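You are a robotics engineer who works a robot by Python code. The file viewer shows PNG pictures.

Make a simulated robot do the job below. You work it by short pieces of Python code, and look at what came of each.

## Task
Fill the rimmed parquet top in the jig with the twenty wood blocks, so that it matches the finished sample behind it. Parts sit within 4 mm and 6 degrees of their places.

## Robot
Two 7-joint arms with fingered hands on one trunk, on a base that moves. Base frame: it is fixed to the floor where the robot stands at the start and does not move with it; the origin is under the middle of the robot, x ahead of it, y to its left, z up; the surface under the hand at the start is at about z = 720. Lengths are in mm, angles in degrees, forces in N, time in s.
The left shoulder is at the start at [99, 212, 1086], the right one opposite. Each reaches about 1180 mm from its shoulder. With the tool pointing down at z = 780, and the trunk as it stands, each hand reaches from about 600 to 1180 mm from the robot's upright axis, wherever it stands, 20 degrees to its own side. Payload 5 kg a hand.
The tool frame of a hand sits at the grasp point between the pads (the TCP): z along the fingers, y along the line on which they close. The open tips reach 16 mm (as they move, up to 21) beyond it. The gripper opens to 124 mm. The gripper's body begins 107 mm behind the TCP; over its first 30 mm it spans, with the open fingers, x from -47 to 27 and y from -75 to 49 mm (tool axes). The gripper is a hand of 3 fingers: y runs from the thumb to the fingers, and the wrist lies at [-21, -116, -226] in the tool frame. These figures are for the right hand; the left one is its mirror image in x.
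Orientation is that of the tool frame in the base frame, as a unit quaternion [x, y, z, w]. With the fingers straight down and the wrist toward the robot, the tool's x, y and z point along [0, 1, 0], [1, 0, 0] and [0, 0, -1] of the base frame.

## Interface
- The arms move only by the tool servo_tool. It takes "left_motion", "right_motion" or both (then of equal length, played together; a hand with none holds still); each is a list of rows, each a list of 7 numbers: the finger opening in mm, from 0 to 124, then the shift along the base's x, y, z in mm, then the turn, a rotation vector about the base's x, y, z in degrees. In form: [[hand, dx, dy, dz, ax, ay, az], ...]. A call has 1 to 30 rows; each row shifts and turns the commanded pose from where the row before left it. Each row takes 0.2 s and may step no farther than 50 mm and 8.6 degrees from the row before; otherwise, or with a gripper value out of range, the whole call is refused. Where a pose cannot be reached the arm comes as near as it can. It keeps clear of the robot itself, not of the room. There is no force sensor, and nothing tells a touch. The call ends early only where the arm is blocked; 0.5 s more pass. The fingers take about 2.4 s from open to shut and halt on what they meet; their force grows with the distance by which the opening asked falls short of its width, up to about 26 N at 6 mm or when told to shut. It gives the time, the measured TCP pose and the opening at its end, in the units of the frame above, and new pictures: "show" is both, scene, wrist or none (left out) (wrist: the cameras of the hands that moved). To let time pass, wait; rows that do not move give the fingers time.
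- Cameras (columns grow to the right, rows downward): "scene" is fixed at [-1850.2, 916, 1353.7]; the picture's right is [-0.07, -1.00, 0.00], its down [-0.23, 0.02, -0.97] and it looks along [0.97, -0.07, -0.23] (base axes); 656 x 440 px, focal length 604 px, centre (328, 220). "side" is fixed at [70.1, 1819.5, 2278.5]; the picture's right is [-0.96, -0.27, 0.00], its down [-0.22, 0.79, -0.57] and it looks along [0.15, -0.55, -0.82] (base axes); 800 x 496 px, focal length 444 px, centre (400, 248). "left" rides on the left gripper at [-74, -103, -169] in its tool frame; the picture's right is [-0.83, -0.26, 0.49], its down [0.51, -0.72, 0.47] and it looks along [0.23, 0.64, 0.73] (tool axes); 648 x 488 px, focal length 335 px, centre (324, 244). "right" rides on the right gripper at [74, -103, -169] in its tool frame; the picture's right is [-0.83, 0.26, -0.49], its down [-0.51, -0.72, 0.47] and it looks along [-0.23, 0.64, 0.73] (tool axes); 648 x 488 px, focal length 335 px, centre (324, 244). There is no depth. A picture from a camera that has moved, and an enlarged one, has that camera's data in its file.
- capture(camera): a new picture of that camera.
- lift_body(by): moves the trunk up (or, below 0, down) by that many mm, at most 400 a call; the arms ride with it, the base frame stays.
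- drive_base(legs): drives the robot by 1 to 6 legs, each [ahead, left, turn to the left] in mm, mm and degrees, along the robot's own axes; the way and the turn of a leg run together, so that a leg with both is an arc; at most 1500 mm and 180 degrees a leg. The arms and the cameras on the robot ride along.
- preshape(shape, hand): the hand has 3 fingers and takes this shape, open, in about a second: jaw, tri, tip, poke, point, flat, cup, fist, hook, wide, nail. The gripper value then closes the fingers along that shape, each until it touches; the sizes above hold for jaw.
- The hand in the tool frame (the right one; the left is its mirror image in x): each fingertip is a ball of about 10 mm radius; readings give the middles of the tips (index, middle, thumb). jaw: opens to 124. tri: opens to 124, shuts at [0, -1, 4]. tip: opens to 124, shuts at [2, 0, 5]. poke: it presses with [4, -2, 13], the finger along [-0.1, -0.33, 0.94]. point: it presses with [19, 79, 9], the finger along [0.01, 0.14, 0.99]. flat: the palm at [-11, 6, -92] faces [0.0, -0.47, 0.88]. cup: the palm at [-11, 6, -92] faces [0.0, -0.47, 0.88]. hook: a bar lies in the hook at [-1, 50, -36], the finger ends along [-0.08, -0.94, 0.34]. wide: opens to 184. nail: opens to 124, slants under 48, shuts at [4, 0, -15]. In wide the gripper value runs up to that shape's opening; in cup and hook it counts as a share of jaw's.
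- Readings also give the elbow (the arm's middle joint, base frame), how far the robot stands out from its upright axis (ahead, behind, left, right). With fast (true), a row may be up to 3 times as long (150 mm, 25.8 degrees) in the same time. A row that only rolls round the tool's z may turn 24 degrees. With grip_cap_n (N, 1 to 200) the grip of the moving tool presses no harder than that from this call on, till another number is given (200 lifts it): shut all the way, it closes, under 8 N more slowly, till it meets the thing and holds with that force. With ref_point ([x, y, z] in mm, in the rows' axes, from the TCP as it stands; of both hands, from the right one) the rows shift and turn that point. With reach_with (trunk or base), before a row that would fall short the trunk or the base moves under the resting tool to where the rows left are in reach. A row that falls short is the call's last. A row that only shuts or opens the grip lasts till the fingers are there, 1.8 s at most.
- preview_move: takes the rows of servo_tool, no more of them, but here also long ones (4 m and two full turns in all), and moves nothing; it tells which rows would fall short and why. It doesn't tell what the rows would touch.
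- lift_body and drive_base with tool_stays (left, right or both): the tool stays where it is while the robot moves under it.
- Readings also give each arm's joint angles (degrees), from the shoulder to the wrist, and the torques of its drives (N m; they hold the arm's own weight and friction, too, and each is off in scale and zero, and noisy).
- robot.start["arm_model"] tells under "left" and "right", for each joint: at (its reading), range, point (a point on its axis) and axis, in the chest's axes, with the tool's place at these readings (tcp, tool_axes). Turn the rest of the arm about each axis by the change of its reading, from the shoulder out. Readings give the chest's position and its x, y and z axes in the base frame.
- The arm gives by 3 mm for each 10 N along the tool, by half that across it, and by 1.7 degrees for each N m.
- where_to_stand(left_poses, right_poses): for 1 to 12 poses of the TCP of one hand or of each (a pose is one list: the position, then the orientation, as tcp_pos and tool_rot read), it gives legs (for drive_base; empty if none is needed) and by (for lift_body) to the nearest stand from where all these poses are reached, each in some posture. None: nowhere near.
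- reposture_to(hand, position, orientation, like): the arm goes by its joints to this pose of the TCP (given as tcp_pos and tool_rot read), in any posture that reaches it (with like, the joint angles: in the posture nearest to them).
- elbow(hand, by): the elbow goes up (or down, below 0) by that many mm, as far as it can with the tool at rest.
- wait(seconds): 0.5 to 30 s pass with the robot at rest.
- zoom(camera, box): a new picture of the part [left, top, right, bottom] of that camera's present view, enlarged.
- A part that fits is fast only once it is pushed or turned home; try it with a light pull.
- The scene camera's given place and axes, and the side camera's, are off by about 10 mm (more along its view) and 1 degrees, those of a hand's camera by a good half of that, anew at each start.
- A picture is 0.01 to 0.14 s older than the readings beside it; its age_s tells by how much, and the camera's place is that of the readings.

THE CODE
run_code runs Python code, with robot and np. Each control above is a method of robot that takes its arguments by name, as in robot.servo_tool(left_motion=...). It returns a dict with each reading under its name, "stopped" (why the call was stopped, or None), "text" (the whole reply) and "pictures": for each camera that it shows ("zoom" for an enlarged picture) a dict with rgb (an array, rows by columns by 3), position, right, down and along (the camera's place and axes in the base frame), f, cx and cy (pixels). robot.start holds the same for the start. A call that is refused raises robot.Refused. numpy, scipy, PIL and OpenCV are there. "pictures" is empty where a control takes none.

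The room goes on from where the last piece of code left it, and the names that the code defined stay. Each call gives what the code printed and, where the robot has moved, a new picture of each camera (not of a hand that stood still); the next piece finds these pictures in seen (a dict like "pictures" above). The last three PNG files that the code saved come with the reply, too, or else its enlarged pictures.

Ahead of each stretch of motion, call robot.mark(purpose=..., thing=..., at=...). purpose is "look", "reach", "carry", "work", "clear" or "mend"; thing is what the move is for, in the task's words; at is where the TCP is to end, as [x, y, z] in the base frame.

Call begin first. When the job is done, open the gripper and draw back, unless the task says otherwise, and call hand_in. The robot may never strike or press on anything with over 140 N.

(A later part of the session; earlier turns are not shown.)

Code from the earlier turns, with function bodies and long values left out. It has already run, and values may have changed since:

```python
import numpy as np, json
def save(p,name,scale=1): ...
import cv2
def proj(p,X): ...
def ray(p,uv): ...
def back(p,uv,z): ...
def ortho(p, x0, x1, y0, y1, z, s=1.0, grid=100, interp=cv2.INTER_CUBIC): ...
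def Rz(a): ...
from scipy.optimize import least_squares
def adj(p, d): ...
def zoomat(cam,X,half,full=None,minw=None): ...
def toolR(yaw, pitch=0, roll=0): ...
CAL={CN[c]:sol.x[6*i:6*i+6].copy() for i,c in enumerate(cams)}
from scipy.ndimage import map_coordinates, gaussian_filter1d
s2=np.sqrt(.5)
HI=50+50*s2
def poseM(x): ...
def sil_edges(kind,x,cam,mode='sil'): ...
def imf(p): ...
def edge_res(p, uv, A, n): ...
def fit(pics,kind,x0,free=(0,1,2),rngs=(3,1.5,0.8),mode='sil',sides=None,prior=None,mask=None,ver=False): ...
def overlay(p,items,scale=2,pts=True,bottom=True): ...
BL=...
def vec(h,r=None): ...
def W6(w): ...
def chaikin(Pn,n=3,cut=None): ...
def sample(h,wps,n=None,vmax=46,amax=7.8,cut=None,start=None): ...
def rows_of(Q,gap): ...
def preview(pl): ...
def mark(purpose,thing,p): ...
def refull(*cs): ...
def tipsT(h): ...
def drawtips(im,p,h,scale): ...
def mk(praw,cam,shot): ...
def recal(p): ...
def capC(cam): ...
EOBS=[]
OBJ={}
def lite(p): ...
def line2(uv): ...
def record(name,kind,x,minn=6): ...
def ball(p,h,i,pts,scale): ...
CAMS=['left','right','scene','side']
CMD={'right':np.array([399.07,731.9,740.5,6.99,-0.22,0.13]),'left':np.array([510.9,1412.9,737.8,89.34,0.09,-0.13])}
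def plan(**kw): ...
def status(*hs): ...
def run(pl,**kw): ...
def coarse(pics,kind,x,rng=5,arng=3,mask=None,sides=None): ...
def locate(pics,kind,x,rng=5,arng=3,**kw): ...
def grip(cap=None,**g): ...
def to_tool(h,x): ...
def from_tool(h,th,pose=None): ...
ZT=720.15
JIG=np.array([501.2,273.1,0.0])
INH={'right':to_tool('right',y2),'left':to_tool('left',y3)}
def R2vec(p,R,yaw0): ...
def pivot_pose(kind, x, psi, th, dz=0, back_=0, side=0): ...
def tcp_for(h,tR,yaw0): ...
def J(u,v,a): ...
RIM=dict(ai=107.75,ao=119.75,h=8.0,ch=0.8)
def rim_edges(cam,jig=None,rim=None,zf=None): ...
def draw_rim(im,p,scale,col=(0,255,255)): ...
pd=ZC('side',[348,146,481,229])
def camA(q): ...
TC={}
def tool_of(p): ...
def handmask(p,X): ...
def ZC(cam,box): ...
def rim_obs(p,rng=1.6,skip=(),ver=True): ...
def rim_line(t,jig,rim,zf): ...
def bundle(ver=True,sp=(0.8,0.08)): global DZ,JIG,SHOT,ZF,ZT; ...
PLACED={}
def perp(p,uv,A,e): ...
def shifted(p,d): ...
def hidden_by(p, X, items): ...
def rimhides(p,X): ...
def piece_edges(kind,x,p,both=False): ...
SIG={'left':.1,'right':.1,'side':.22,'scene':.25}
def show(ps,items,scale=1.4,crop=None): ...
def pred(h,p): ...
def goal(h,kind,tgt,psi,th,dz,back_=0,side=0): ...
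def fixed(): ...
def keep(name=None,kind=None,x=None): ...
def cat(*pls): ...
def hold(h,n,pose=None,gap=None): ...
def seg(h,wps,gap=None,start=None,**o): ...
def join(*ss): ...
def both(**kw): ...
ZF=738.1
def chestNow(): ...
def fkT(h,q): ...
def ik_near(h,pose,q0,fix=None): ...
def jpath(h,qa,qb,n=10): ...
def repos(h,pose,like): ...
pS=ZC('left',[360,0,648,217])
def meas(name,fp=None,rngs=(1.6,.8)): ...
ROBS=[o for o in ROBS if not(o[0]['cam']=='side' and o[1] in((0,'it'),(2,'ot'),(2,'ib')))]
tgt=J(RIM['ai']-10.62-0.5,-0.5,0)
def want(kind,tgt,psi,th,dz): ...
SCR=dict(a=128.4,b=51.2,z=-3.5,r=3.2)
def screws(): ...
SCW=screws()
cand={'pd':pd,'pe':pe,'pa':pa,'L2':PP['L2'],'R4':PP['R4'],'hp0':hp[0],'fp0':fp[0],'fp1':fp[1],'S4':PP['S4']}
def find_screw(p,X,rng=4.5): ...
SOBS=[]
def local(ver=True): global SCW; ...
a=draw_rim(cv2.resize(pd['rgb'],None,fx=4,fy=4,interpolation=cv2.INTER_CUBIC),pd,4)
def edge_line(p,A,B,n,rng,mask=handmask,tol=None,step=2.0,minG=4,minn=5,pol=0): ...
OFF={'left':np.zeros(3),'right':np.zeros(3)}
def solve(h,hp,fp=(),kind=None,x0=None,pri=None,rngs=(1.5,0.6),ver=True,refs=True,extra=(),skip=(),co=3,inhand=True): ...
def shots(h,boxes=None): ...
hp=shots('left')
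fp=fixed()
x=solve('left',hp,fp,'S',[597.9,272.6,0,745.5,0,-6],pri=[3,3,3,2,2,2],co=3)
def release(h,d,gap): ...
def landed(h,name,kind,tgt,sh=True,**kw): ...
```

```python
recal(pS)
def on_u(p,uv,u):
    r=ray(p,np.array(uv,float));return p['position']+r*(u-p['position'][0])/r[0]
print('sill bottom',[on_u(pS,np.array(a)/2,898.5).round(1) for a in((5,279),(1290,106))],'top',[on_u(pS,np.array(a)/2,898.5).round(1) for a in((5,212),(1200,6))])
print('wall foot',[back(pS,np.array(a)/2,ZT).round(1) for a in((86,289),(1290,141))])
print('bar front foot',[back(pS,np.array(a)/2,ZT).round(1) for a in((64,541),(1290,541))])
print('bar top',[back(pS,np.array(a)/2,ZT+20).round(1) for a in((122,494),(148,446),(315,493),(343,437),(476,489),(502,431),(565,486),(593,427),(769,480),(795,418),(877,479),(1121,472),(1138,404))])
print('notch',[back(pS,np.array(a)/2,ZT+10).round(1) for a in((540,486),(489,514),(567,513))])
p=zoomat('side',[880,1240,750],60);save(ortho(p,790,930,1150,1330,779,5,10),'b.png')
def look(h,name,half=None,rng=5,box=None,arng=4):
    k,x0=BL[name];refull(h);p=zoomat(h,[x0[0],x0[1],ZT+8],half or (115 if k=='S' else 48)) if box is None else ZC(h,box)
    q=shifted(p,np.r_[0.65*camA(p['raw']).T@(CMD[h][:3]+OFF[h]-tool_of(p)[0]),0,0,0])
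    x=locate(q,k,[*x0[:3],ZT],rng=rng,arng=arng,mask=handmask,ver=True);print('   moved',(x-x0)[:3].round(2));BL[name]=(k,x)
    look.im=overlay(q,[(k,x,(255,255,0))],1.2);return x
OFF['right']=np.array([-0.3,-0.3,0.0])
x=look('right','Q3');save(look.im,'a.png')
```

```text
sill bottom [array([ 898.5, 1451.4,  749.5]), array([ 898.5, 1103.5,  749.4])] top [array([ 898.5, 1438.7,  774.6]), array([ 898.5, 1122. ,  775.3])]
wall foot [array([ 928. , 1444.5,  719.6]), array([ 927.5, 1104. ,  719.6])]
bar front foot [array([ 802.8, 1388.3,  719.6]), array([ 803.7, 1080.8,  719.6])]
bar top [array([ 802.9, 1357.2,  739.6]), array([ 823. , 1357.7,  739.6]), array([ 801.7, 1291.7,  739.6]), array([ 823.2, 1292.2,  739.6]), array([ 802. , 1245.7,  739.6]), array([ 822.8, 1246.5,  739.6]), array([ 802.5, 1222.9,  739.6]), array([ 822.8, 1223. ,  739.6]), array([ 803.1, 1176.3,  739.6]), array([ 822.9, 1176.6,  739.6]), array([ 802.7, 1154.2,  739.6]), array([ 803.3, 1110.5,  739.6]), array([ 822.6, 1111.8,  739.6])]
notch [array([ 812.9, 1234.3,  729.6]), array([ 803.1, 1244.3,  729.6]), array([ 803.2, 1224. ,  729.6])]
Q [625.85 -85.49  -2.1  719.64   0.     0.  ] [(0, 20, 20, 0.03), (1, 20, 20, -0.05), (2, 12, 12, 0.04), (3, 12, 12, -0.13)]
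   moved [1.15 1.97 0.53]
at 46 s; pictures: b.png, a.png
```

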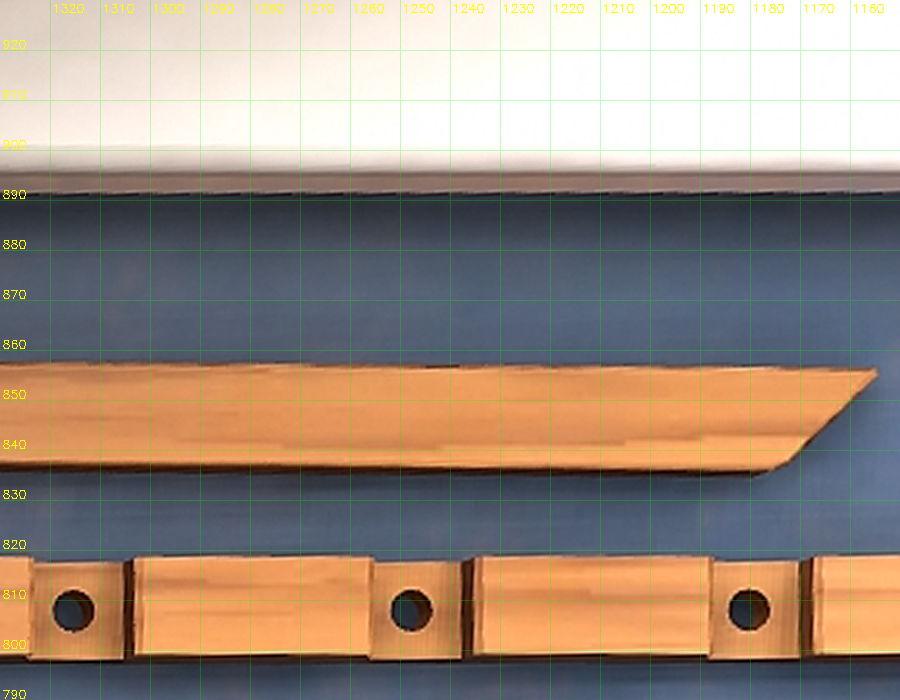

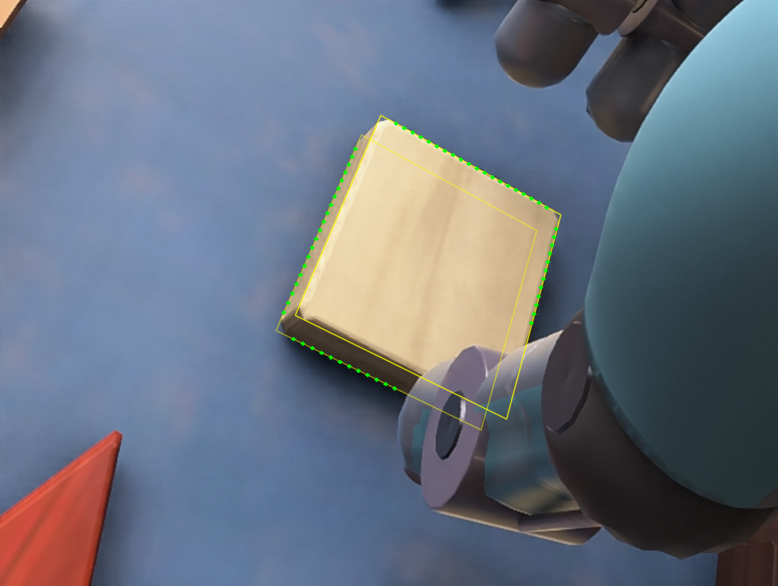

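```python
def grasp_pose(h,x,yaw,sx=0,sy=1.5,z=735.8,pitch=1.0):
    R=toolR(yaw);p=np.array([x[0],x[1],0])+R@[sx,sy,0]-[OFF[h][0],OFF[h][1],0]
    return np.array([p[0],p[1],z,yaw,pitch,0])
c=CMD['left'];c1=np.array([598.5,288.3,761.0,c[3],14,0.5]);c2=c1+[4.3,0,0,0,0,0]
mark('work','border strip',c2)
r=run({'left':join(seg('left',[c1],n=2),seg('left',[c2],start=c1,n=2))})
y=landed('left','back strip','S',J(HI+11,0,0),sh=False)
A=W6([763.5,1230.5,775,0,-3])
sL=seg('left',[c2+[-8,0,60,0,-4,0],[530,500,850,0,3],[540,1150,850,0,-2],[745,1230,815,0,-3],A],gap=[28,28]+[124]*28,n=30,cut=120)
g=grasp_pose('right',BL['Q3'][1],BL['Q3'][1][2],sx=2)
sR=join(hold('right',24),seg('right',[g+[0,0,16,0,0,0],g],n=6))
pl=dict(left=sL,right=sR);print(np.linalg.norm(np.array(sL[1])[:,1:4],axis=1).max());preview(pl)
```

```text
left [602.11 287.59 760.9   -1.54  13.63   0.47] err [-0.69 -0.71 -0.1  -0.   -0.37 -0.03] gap 27.3 
    q [99.5, 2.6, -76.3, 91.5, 12.5, -94.1, 77.6] elbow [378. 747. 877.] tips [[-9.3, 23.2, 3.9], [14.9, 24.0, 4.1], [-1.0, -24.9, 3.6]]
piece [599.96 273.1   -0.03 737.61  -0.05  -0.23] sd [0.14 0.15 0.13 0.16 0.14 0.61]
   0.ot2 3.ib 3.ot 1.ot2 left strip.0:-0.4/-0.3 left strip.2:0.2/0.3 0.ot2 left.0 left.2 left.3 left.0 left.2 left.3 side.2 scene.0:-0.4/-0.4 scene.2:-0.1/-0.2 scene.3
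   tcp-cmd [ 0.15 -0.03 -0.78 -0.14 -0.46 -0.05]
piece [600.06 273.07   0.02 737.49  -0.02  -0.01] sd [0.12 0.13 0.1  0.09 0.08 0.1 ]
   0.ot2 3.ib 3.ot 1.ot2 left strip.0:-0.4/-0.3 left strip.2:0.2/0.3 0.ot2 left.0 left.2 left.3 left.0 left.2 left.3 side.2 scene.0:-0.6/-0.6 scene.2 scene.3
   tcp-cmd [ 0.14 -0.03 -0.79 -0.14 -0.47 -0.05]
off target [ 0.87 -0.07 -0.06]
40.46668675204697
30 rows: every row is in reach
left fingertips at the last pose, as now bent (base frame): [[349.0, 1410.0, 770.0], [342.0, 1433.0, 769.0], [301.0, 1403.0, 772.0]]
right fingertips at the last pose, as now bent (base frame): [[656.0, 142.0, 732.0], [663.0, 118.0, 732.0], [583.0, 111.0, 731.0]]
at 47 s; pictures: scene, left, side, 261_zoom.png, 262_zoom.png, 263_zoom.png
```

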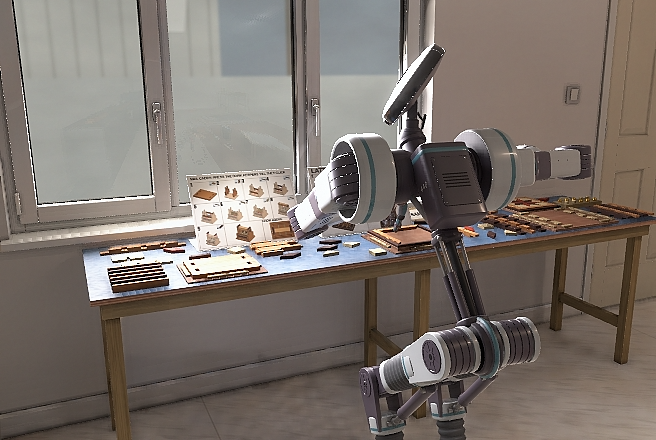

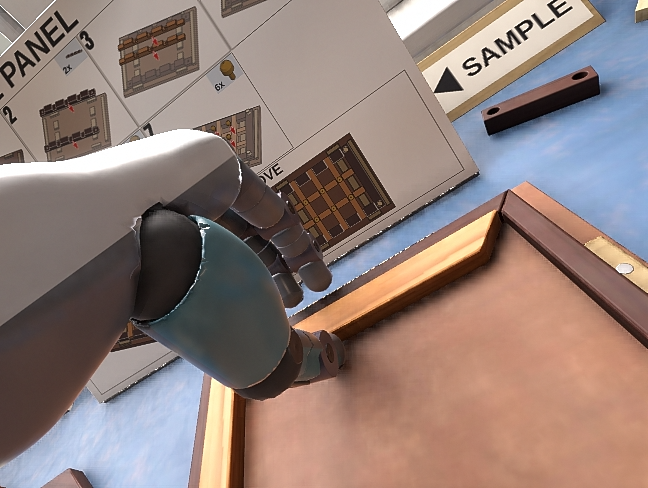

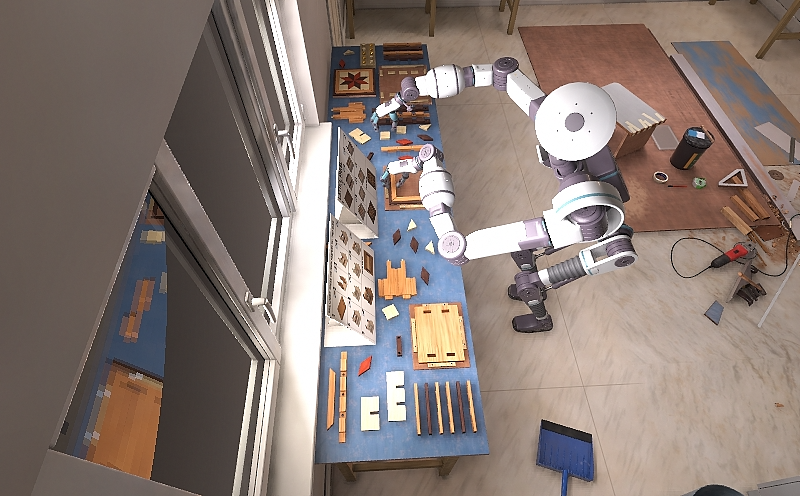

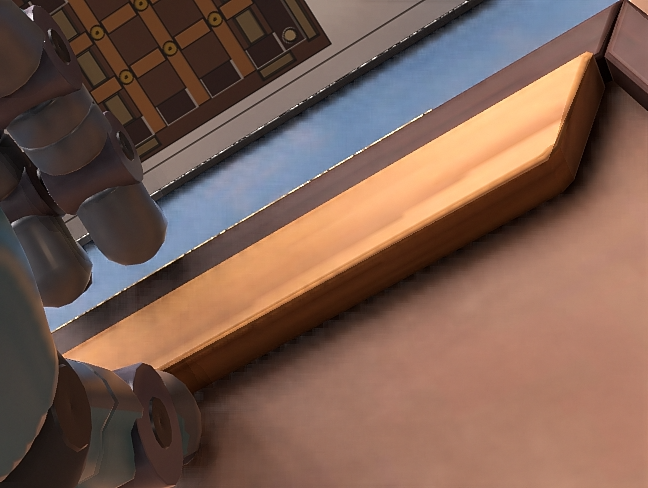

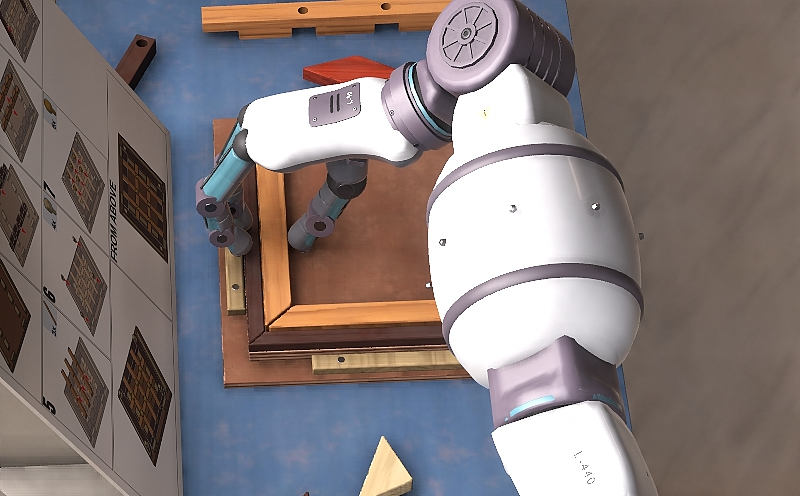

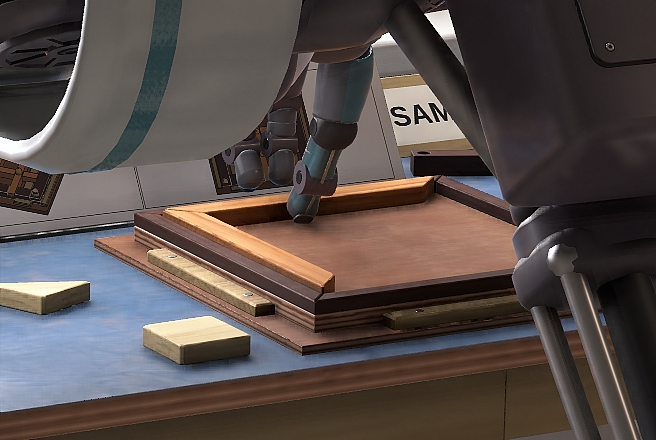

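```python
mark('reach','far border strip',A)
r=run(pl)
def close_on(h,name,tol=4):
    x0=BL[name][1].copy();x=look(h,name,rng=3)
    if np.linalg.norm((x-x0)[:2])>tol or vec(h)[2]-CMD[h][2]>3.5: print('NOT CLOSED');return False
    grip(cap=8,**{h:0});x=look(h,name,rng=4,arng=6)
    t,R=CMD[h][:3]+OFF[h],toolR(*CMD[h][3:]);tp,Rp=poseM(x);INH[h]=(R.T@(tp-t),R.T@Rp);print('   in hand',INH[h][0].round(2));return True
mark('reach','square block',CMD['right'])
close_on('right','Q3');a=look.im
pL=ZC('left',[250,215,570,456]);q=shifted(pL,np.r_[0.65*camA(pL['raw']).T@(CMD['left'][:3]+OFF['left']-tool_of(pL)[0]),0,0,0])
x=locate(q,'S',BL['S3'][1],mask=handmask,ver=True)
save(np.hstack([a,overlay(q,[('S',x,(255,255,0))],1.2)]),'a.png')
save(ZC('side',[305,365,438,447]),'b.png',1.3)
```

```text
left [ 760.46 1231.76  773.1     0.2    -2.92   -0.25] err [-3.04  1.26 -1.9   0.2   0.08 -0.25] gap 115.0 
    q [96.4, 58.5, -45.1, 54.4, 71.5, -62.3, -8.1] elbow [ 224. 1167.  973.] tips [[-9.1, 70.7, 4.7], [15.0, 71.5, 5.3], [-1.3, -71.6, 2.1]]
right [627.03 -83.89 737.9   -2.02   1.08   0.09] err [-0.7  -0.64  2.1   0.09  0.08  0.09] gap 54.9 
    q [115.1, 71.5, -90.6, 78.2, 84.1, -40.5, 7.7] elbow [  74.  -89. 1053.] tips [[9.0, 39.7, 5.1], [-16.3, 38.4, 5.1], [0.3, -39.1, 4.2]]
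Q [626.61 -85.38  -2.16 719.64   0.     0.  ] [(0, 13, 13, 0.09), (1, 20, 20, 0.0), (2, 7, 7, 0.13)]
   moved [ 0.75  0.11 -0.06]
right [626.58 -83.95 737.8   -2.02   0.99   0.02] err [-1.14 -0.7   2.    0.09 -0.01  0.02] gap 42.4 
    q [115.1, 71.5, -90.6, 78.2, 84.2, -40.6, 7.6] elbow [  72.  -88. 1049.] tips [[8.8, 30.2, 4.1], [-15.1, 29.8, 4.8], [-0.6, -34.9, 3.5]]
Q [626.08 -85.15  -2.83 719.64   0.     0.  ] [(0, 2, 2, 0.09), (1, 20, 20, 0.01), (2, 6, 6, 0.02)]
   moved [-0.52  0.23 -0.67]
   in hand [-1.65 -1.57 16.14]
S [ 849.11 1239.15   -3.1   719.64    0.      0.  ] [(2, 7, 10, -0.01)]
at 57 s; pictures: scene, right, left, side, a.png, b.png
```

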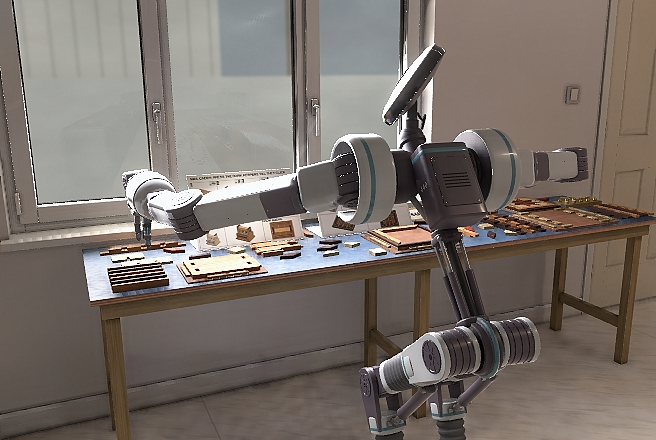

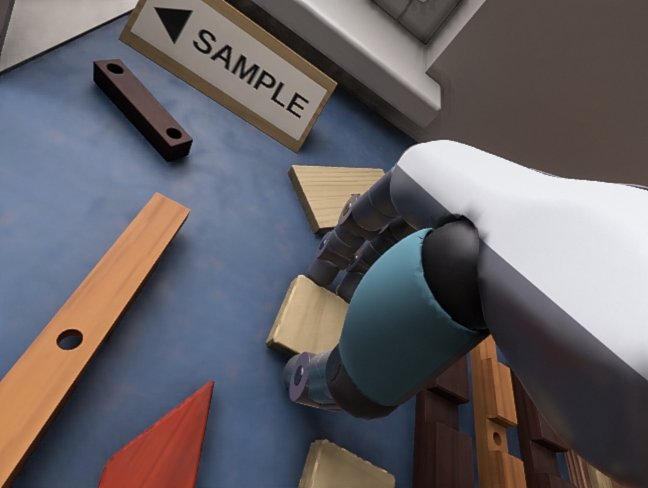

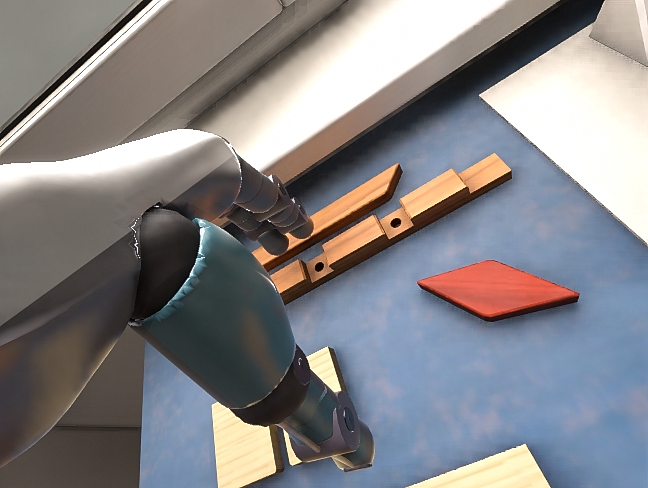

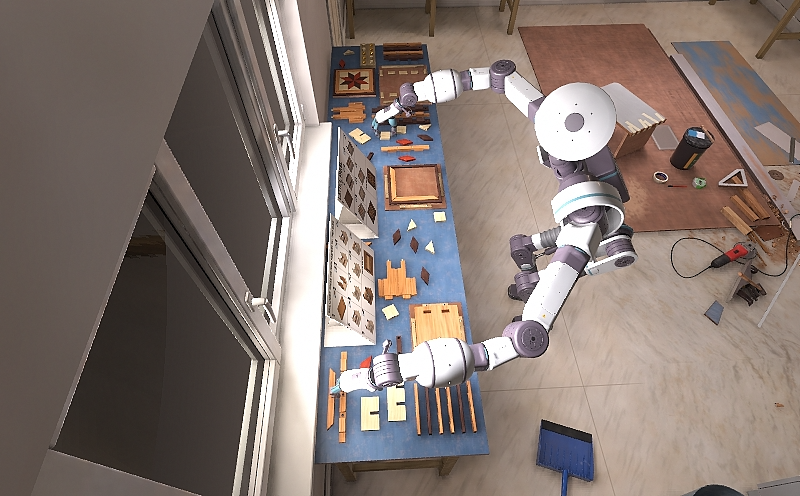

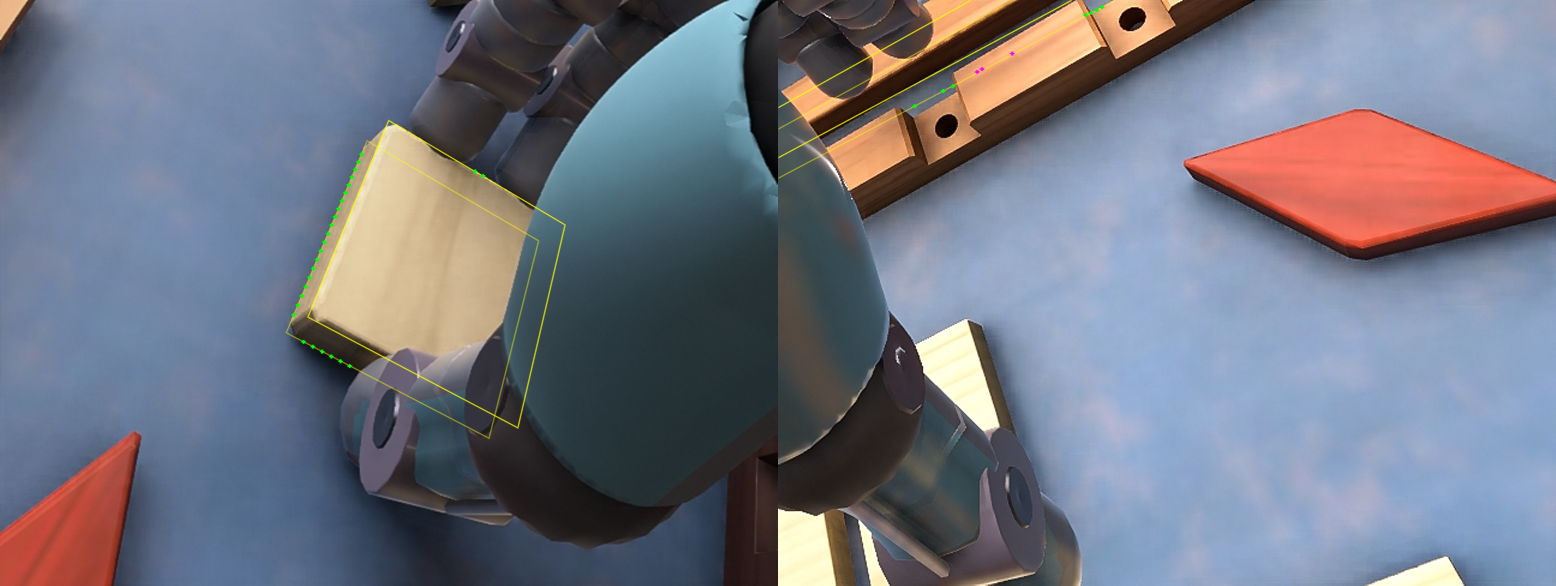

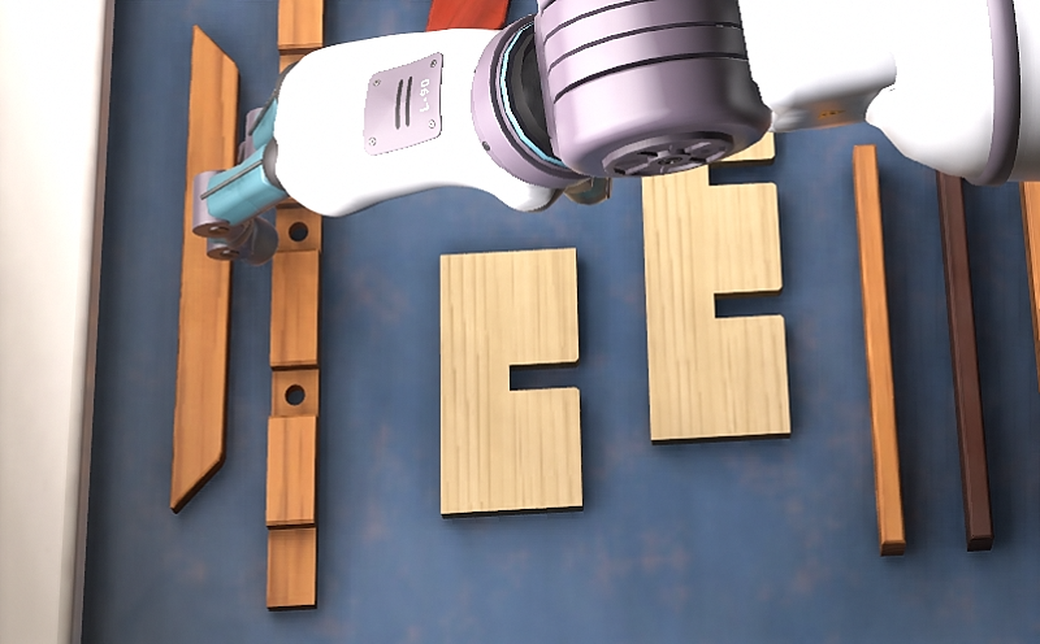

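```python
def hand_err(h,names,half=None,boxes=None):
    # true tcp - commanded, from blocks whose places are known
    refull(h);ps=[zoomat(h,[*BL[n][1][:2],ZT+8],half or (115 if BL[n][0]=='S' else 50)) for n in names] if boxes is None else [ZC(h,b) for b in boxes]
    out=[]
    for n,p in zip(names,ps):
        x=locate(p,BL[n][0],[*BL[n][1][:3],ZT],rng=5,mask=handmask);out.append(tool_of(p)[0][:2]-(x-BL[n][1])[:2]-CMD[h][:2]);print(n,x[:3].round(2),'tcp-cmd',out[-1].round(2),fit.info)
    print('picture tcp - cmd',(tool_of(ps[0])[0]-CMD[h][:3]).round(2))
BL['S3']=('S',np.array([854.9,1243.8,-0.55,ZT,0,0]));print(BL['Rr1'])
hand_err('left',['Rr1','S3'],boxes=[[400,220,600,370],[250,150,450,300]])
```

```text
('R', array([ 739.73, 1137.17,   55.72,  719.64,    0.  ,    0.  ]))
Rr1 [ 738.6  1136.31   55.59] tcp-cmd [-2.86  2.77] [(0, 20, 20, -0.01), (1, 20, 20, -0.01), (2, 20, 20, -0.01), (3, 20, 20, -0.01)]
S3 [ 854.51 1244.29   -0.42] tcp-cmd [-3.59  1.43] [(0, 40, 40, 0.05), (2, 33, 35, 0.11), (3, 11, 11, 0.0)]
picture tcp - cmd [-3.99  1.91 -2.42]
at 60 s; pictures: 276_zoom.png, 277_zoom.png
```

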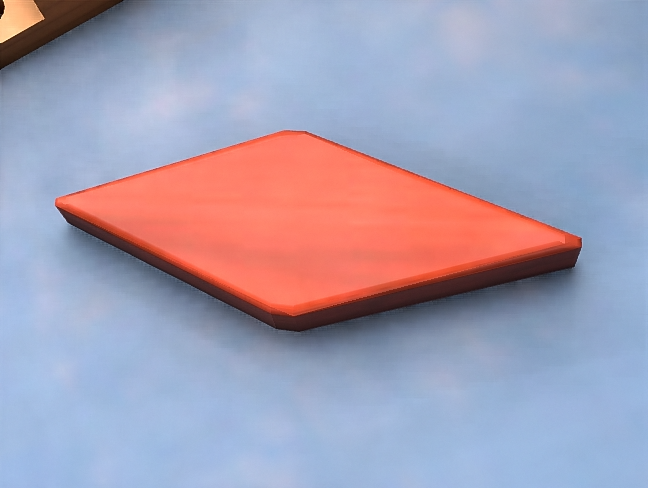

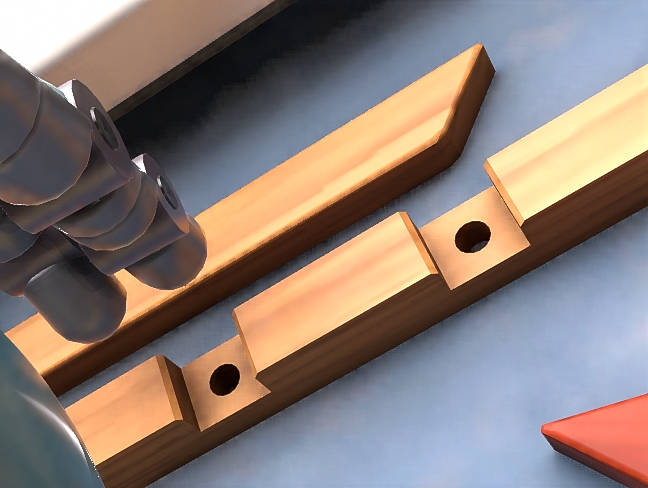

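```python
def est(h,w0=1.0,p=None):
    p=p or ZC(h,[0,0,648,488]);e=(OFF[h]*w0+(vec(h)-CMD[h])[:3]+tool_of(p)[0]-CMD[h][:3])/(w0+2);OFF[h]=e;return e
OFF['left']=np.array([-3.3,1.7,-2.0])
def C_(h,v): v=W6(v);v[:3]-=OFF[h];return v
a1=C_('left',[764.3,1230.5,747.5,0,-3]);a2=a1+[-35.5,0,0,0,0,0];a3=C_('left',[802,1230.5,751,0,3])
sL=join(seg('left',[a1+[0,0,12,0,0,0],a1],n=4),seg('left',[a2],start=a1,n=5),seg('left',[a2+[3,0,16,0,0,0],a3+[-15,0,8,0,-1,0],a3],start=a2,n=6))
c=CMD['right'];sR=join(hold('right',11),seg('right',[c+[0,0,22,0,0,0]],n=4))
mark('work','bar in front of the far border strip',a2)
r=run(dict(left=sL,right=sR))
print(est('left',3),est('right',1))
pL=ZC('left',[250,130,600,394]);q=shifted(pL,np.r_[camA(pL['raw']).T@(CMD['left'][:3]+OFF['left']-tool_of(pL)[0]),0,0,0])
x=locate(q,'S',BL['S3'][1],mask=handmask,ver=True)
pr=ZC('right',[240,250,400,370]);xr=pred('right',pr);xr2=locate(pr,'Q',xr,mask=handmask,ver=True);print(xr)
save(np.hstack([overlay(pr,[('Q',xr,(255,255,0))],1.2),overlay(q,[('S',x,(255,255,0))],1.2)]),'a.png')
save(ZC('side',[305,365,438,447]),'b.png',1.3)
```

```text
left [ 805.13 1229.83  754.1     0.2     2.67    0.21] err [-0.17  1.03  1.1   0.2  -0.33  0.21] gap 115.0 
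    q [97.0, 54.4, -45.5, 47.9, 71.9, -54.0, -12.1] elbow [ 250. 1144.  964.] tips [[-9.1, 70.7, 4.7], [15.0, 71.5, 5.3], [-1.3, -71.6, 2.1]]
right [628.64 -84.12 756.7   -2.11   1.1    0.25] err [ 0.91 -0.87 -1.1  -0.01  0.1   0.25] gap 42.0 
    q [116.0, 71.9, -89.6, 78.8, 84.1, -42.4, 7.6] elbow [  72.  -89. 1054.] tips [[8.8, 30.2, 4.1], [-16.3, 29.9, 5.2], [-0.6, -34.9, 3.5]]
[-2.2   1.38 -1.54] [-0.11 -0.47 -0.84]
S [ 854.31 1244.7    -0.4   719.64    0.      0.  ] [(0, 44, 44, 0.03), (2, 40, 40, 0.06), (3, 11, 11, 0.01)]
Q [625.48 -84.53  -3.15 740.21   0.16   0.07] [(0, 2, 2, -0.21), (1, 20, 20, -0.0), (2, 6, 6, -0.02)]
[625.51 -85.12  -2.82 740.21   0.16   0.07]
at 65 s; pictures: scene, right, left, side, a.png, b.png
```

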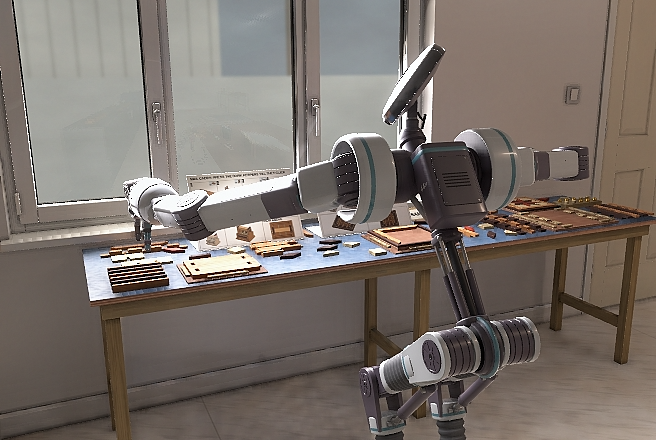

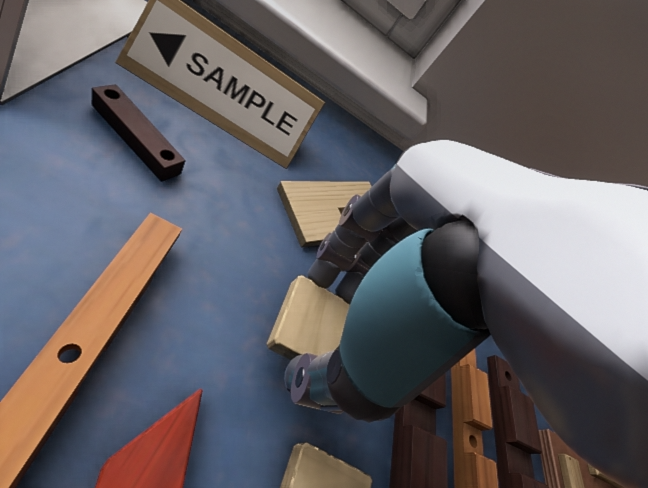

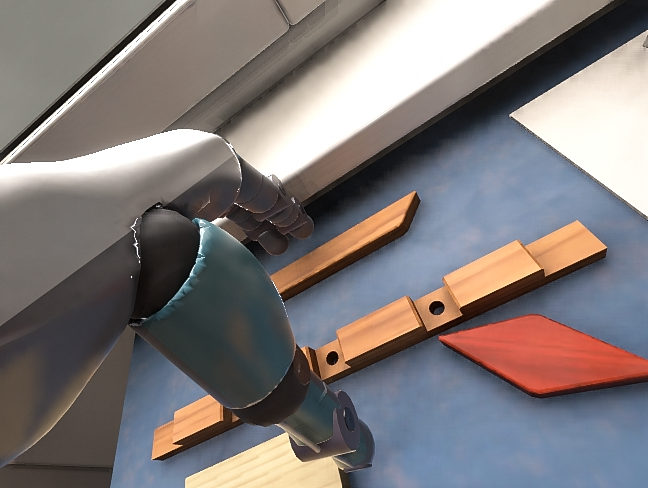

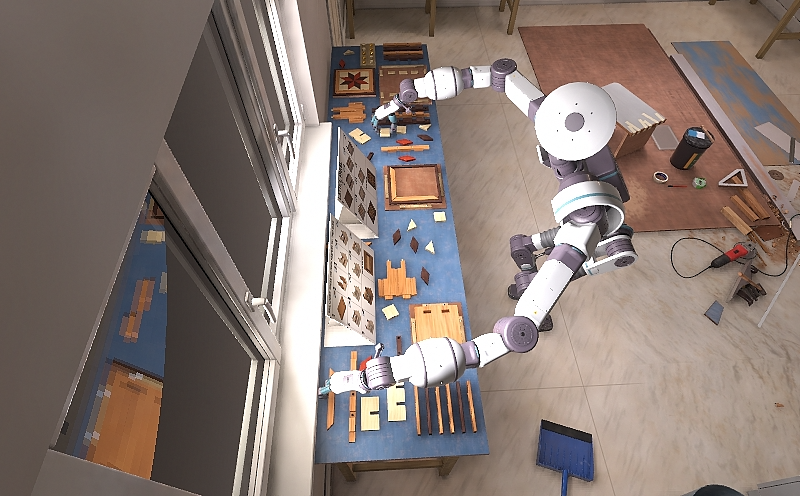

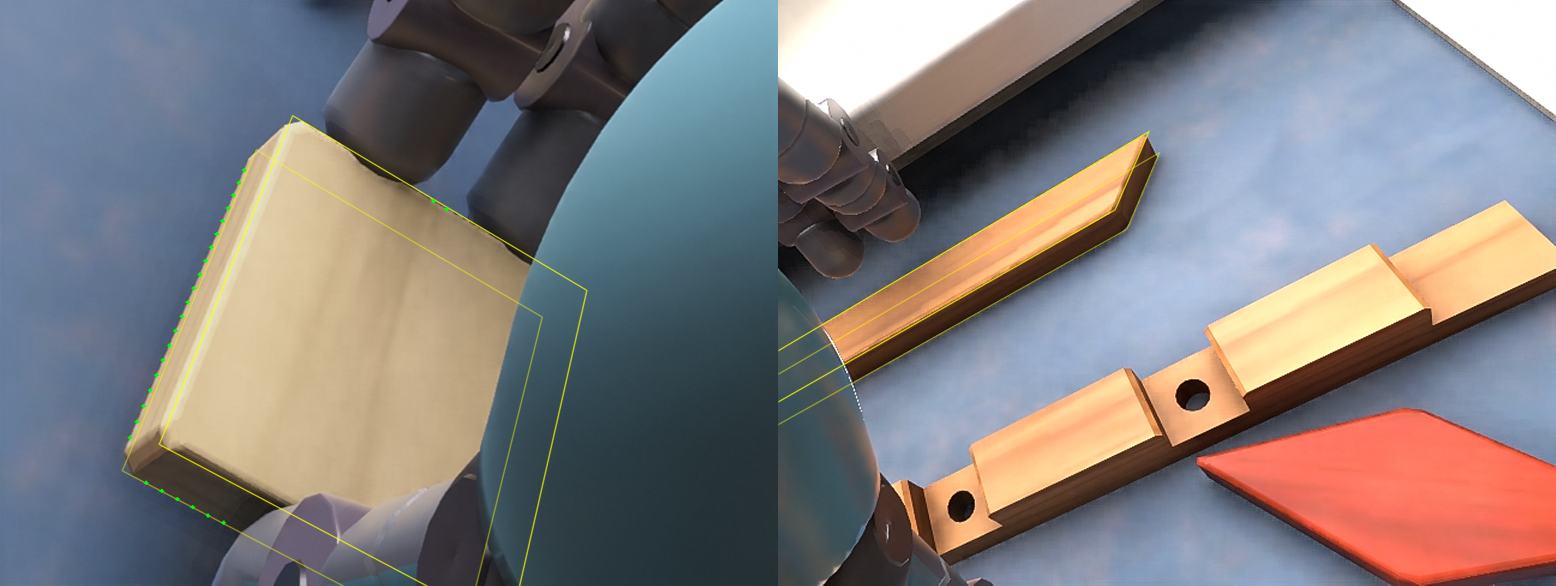

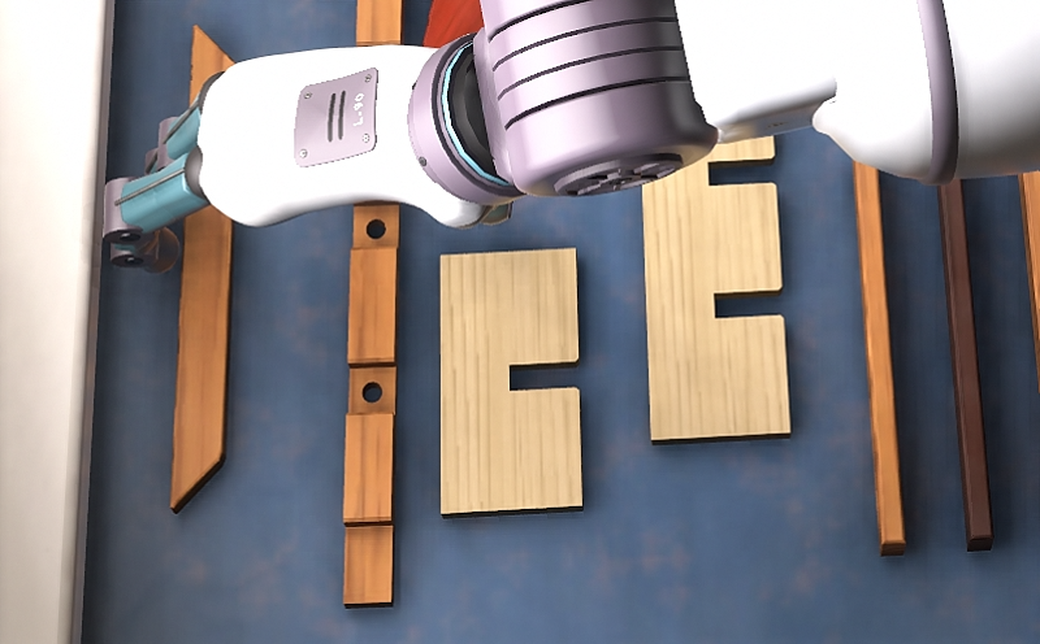

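```python
OFF['left']=np.array([-1.5,0.8,-1.2])
b1=C_('left',[804.8,1230.5,738.7,0,3]);b2=b1+[-31,0,0,0,0,0];b3=C_('left',[825.5,1238,760,0,5])
sL=join(seg('left',[b1],n=3),seg('left',[b2],start=b1,n=5),seg('left',[b2+[3,0,24,0,0,0]],gap=[124,124,100],start=b2,n=3),seg('left',[b3],gap=27,start=b2+[3,0,24,0,0,0],n=10))
TG={'Q45':('Q',J(HI-25,HI-25,0)),'Q315':('Q',J(HI-25,25-HI,0)),'Q135':('Q',J(25-HI,HI-25,0)),'Q225':('Q',J(25-HI,25-HI,0))}
for k in range(8):
    a=22.5+45*k;r_=50*np.cos(np.pi/8);TG[f'R{k}']=('R',J(r_*np.cos(np.radians(a)),r_*np.sin(np.radians(a)),a))
for k,nm in enumerate(('back strip','left strip','front strip','right strip')):
    a=90*k;r_=HI-25*s2;TG[f'T{a}']=('T',J(r_*np.cos(np.radians(a)),r_*np.sin(np.radians(a)),a));TG[nm]=('S',J((HI+11)*np.cos(np.radians(a)),(HI+11)*np.sin(np.radians(a)),a))
tgt=TG['Q45'][1]
hv=tcp_for('right',pivot_pose('Q',tgt,0,9,dz=15,back_=2,side=-1.5),0);hv[:3]-=OFF['right'];print(hv)
c=CMD['right']
sR=seg('right',[c+[0,0,55,0,0,0],hv+[-3,-15,45,0,0,0],hv],n=15)
mark('carry','square block',hv)
r=run(both(left=sL,right=sR))
est('left',2);est('right',.7)
BL['S3']=('S',np.array([826,1244,-0.5,ZT,0,0]));x=look('left','S3',box=[250,160,550,386],rng=6)
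save(np.hstack([look.im,cv2.resize(ZC('side',[305,365,438,447])['rgb'],(944,586))[:look.im.shape[0]]]),'b.png')
def qshots(h):
    B=[[0,170,300,396],[300,300,550,488],[230,240,410,376],[0,300,250,488]]
    if h=='left': B=[[648-b[2],b[1],648-b[0],b[3]] for b in B]
    return [ZC(h,b) for b in B]
hp=qshots('right');fp=fixed()
x=solve('right',hp,fp,'Q',pred('right',hp[0]),pri=[3,3,3,1,2,2])
save(np.vstack([show([hp[2],hp[0]],[('Q',x,(255,255,0))],1.2),show(fp,[('Q',x,(255,255,0))],1.2)]),'a.png')
```

```text
[559.63 334.09 773.29   0.82  10.    -0.13]
left [ 826.37 1237.58  762.      0.04    4.7     0.12] err [-0.63  0.38  0.8   0.04 -0.3   0.12] gap 26.6 
    q [99.7, 51.4, -43.8, 41.6, 71.9, -53.0, -16.8] elbow [ 273. 1124.  968.] tips [[-7.7, 23.3, 5.3], [14.7, 24.1, 4.0], [0.2, -23.9, 4.8]]
right [559.28 334.23 773.1    0.92   9.9    0.09] err [-0.35  0.14 -0.19  0.1  -0.1   0.21] gap 43.7 
    q [114.7, 60.4, -91.5, 123.3, 34.5, -63.1, 72.5] elbow [ 155.  -46. 1034.] tips [[6.9, 30.1, 5.2], [-16.3, 29.9, 5.2], [0.8, -35.7, 2.6]]
S [ 826.28 1245.48    0.27  719.64    0.      0.  ] [(0, 54, 55, 0.02), (2, 35, 36, 0.03), (3, 11, 11, 0.01)]
   moved [0.28 1.48 0.77]
piece [557.96 333.13   0.24 755.64  -0.37  -9.05] sd [0.16 0.12 0.23 0.13 0.35 0.35]
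   0.ot2 left strip.2 back strip.0 0.ot2 3.ib 3.ot2 back strip.0:-0.2/-0.2 back strip.3:0.2/-0.0 0.ot2 left strip.2 back strip.0 left strip.2:-0.3/-0.1 right.1 right.2 right.1 right.2 side.0:-0.9/0.3 side.1 side.2:0.6/0.3 side.3 scene.0 scene.1:-0.2/0.2 scene.2:0.3/-0.0 screw:0.3
   tcp-cmd [-1.01  0.44 -1.36 -0.03 -0.31  0.16]
at 70 s; pictures: scene, right, left, side, b.png, a.png
```

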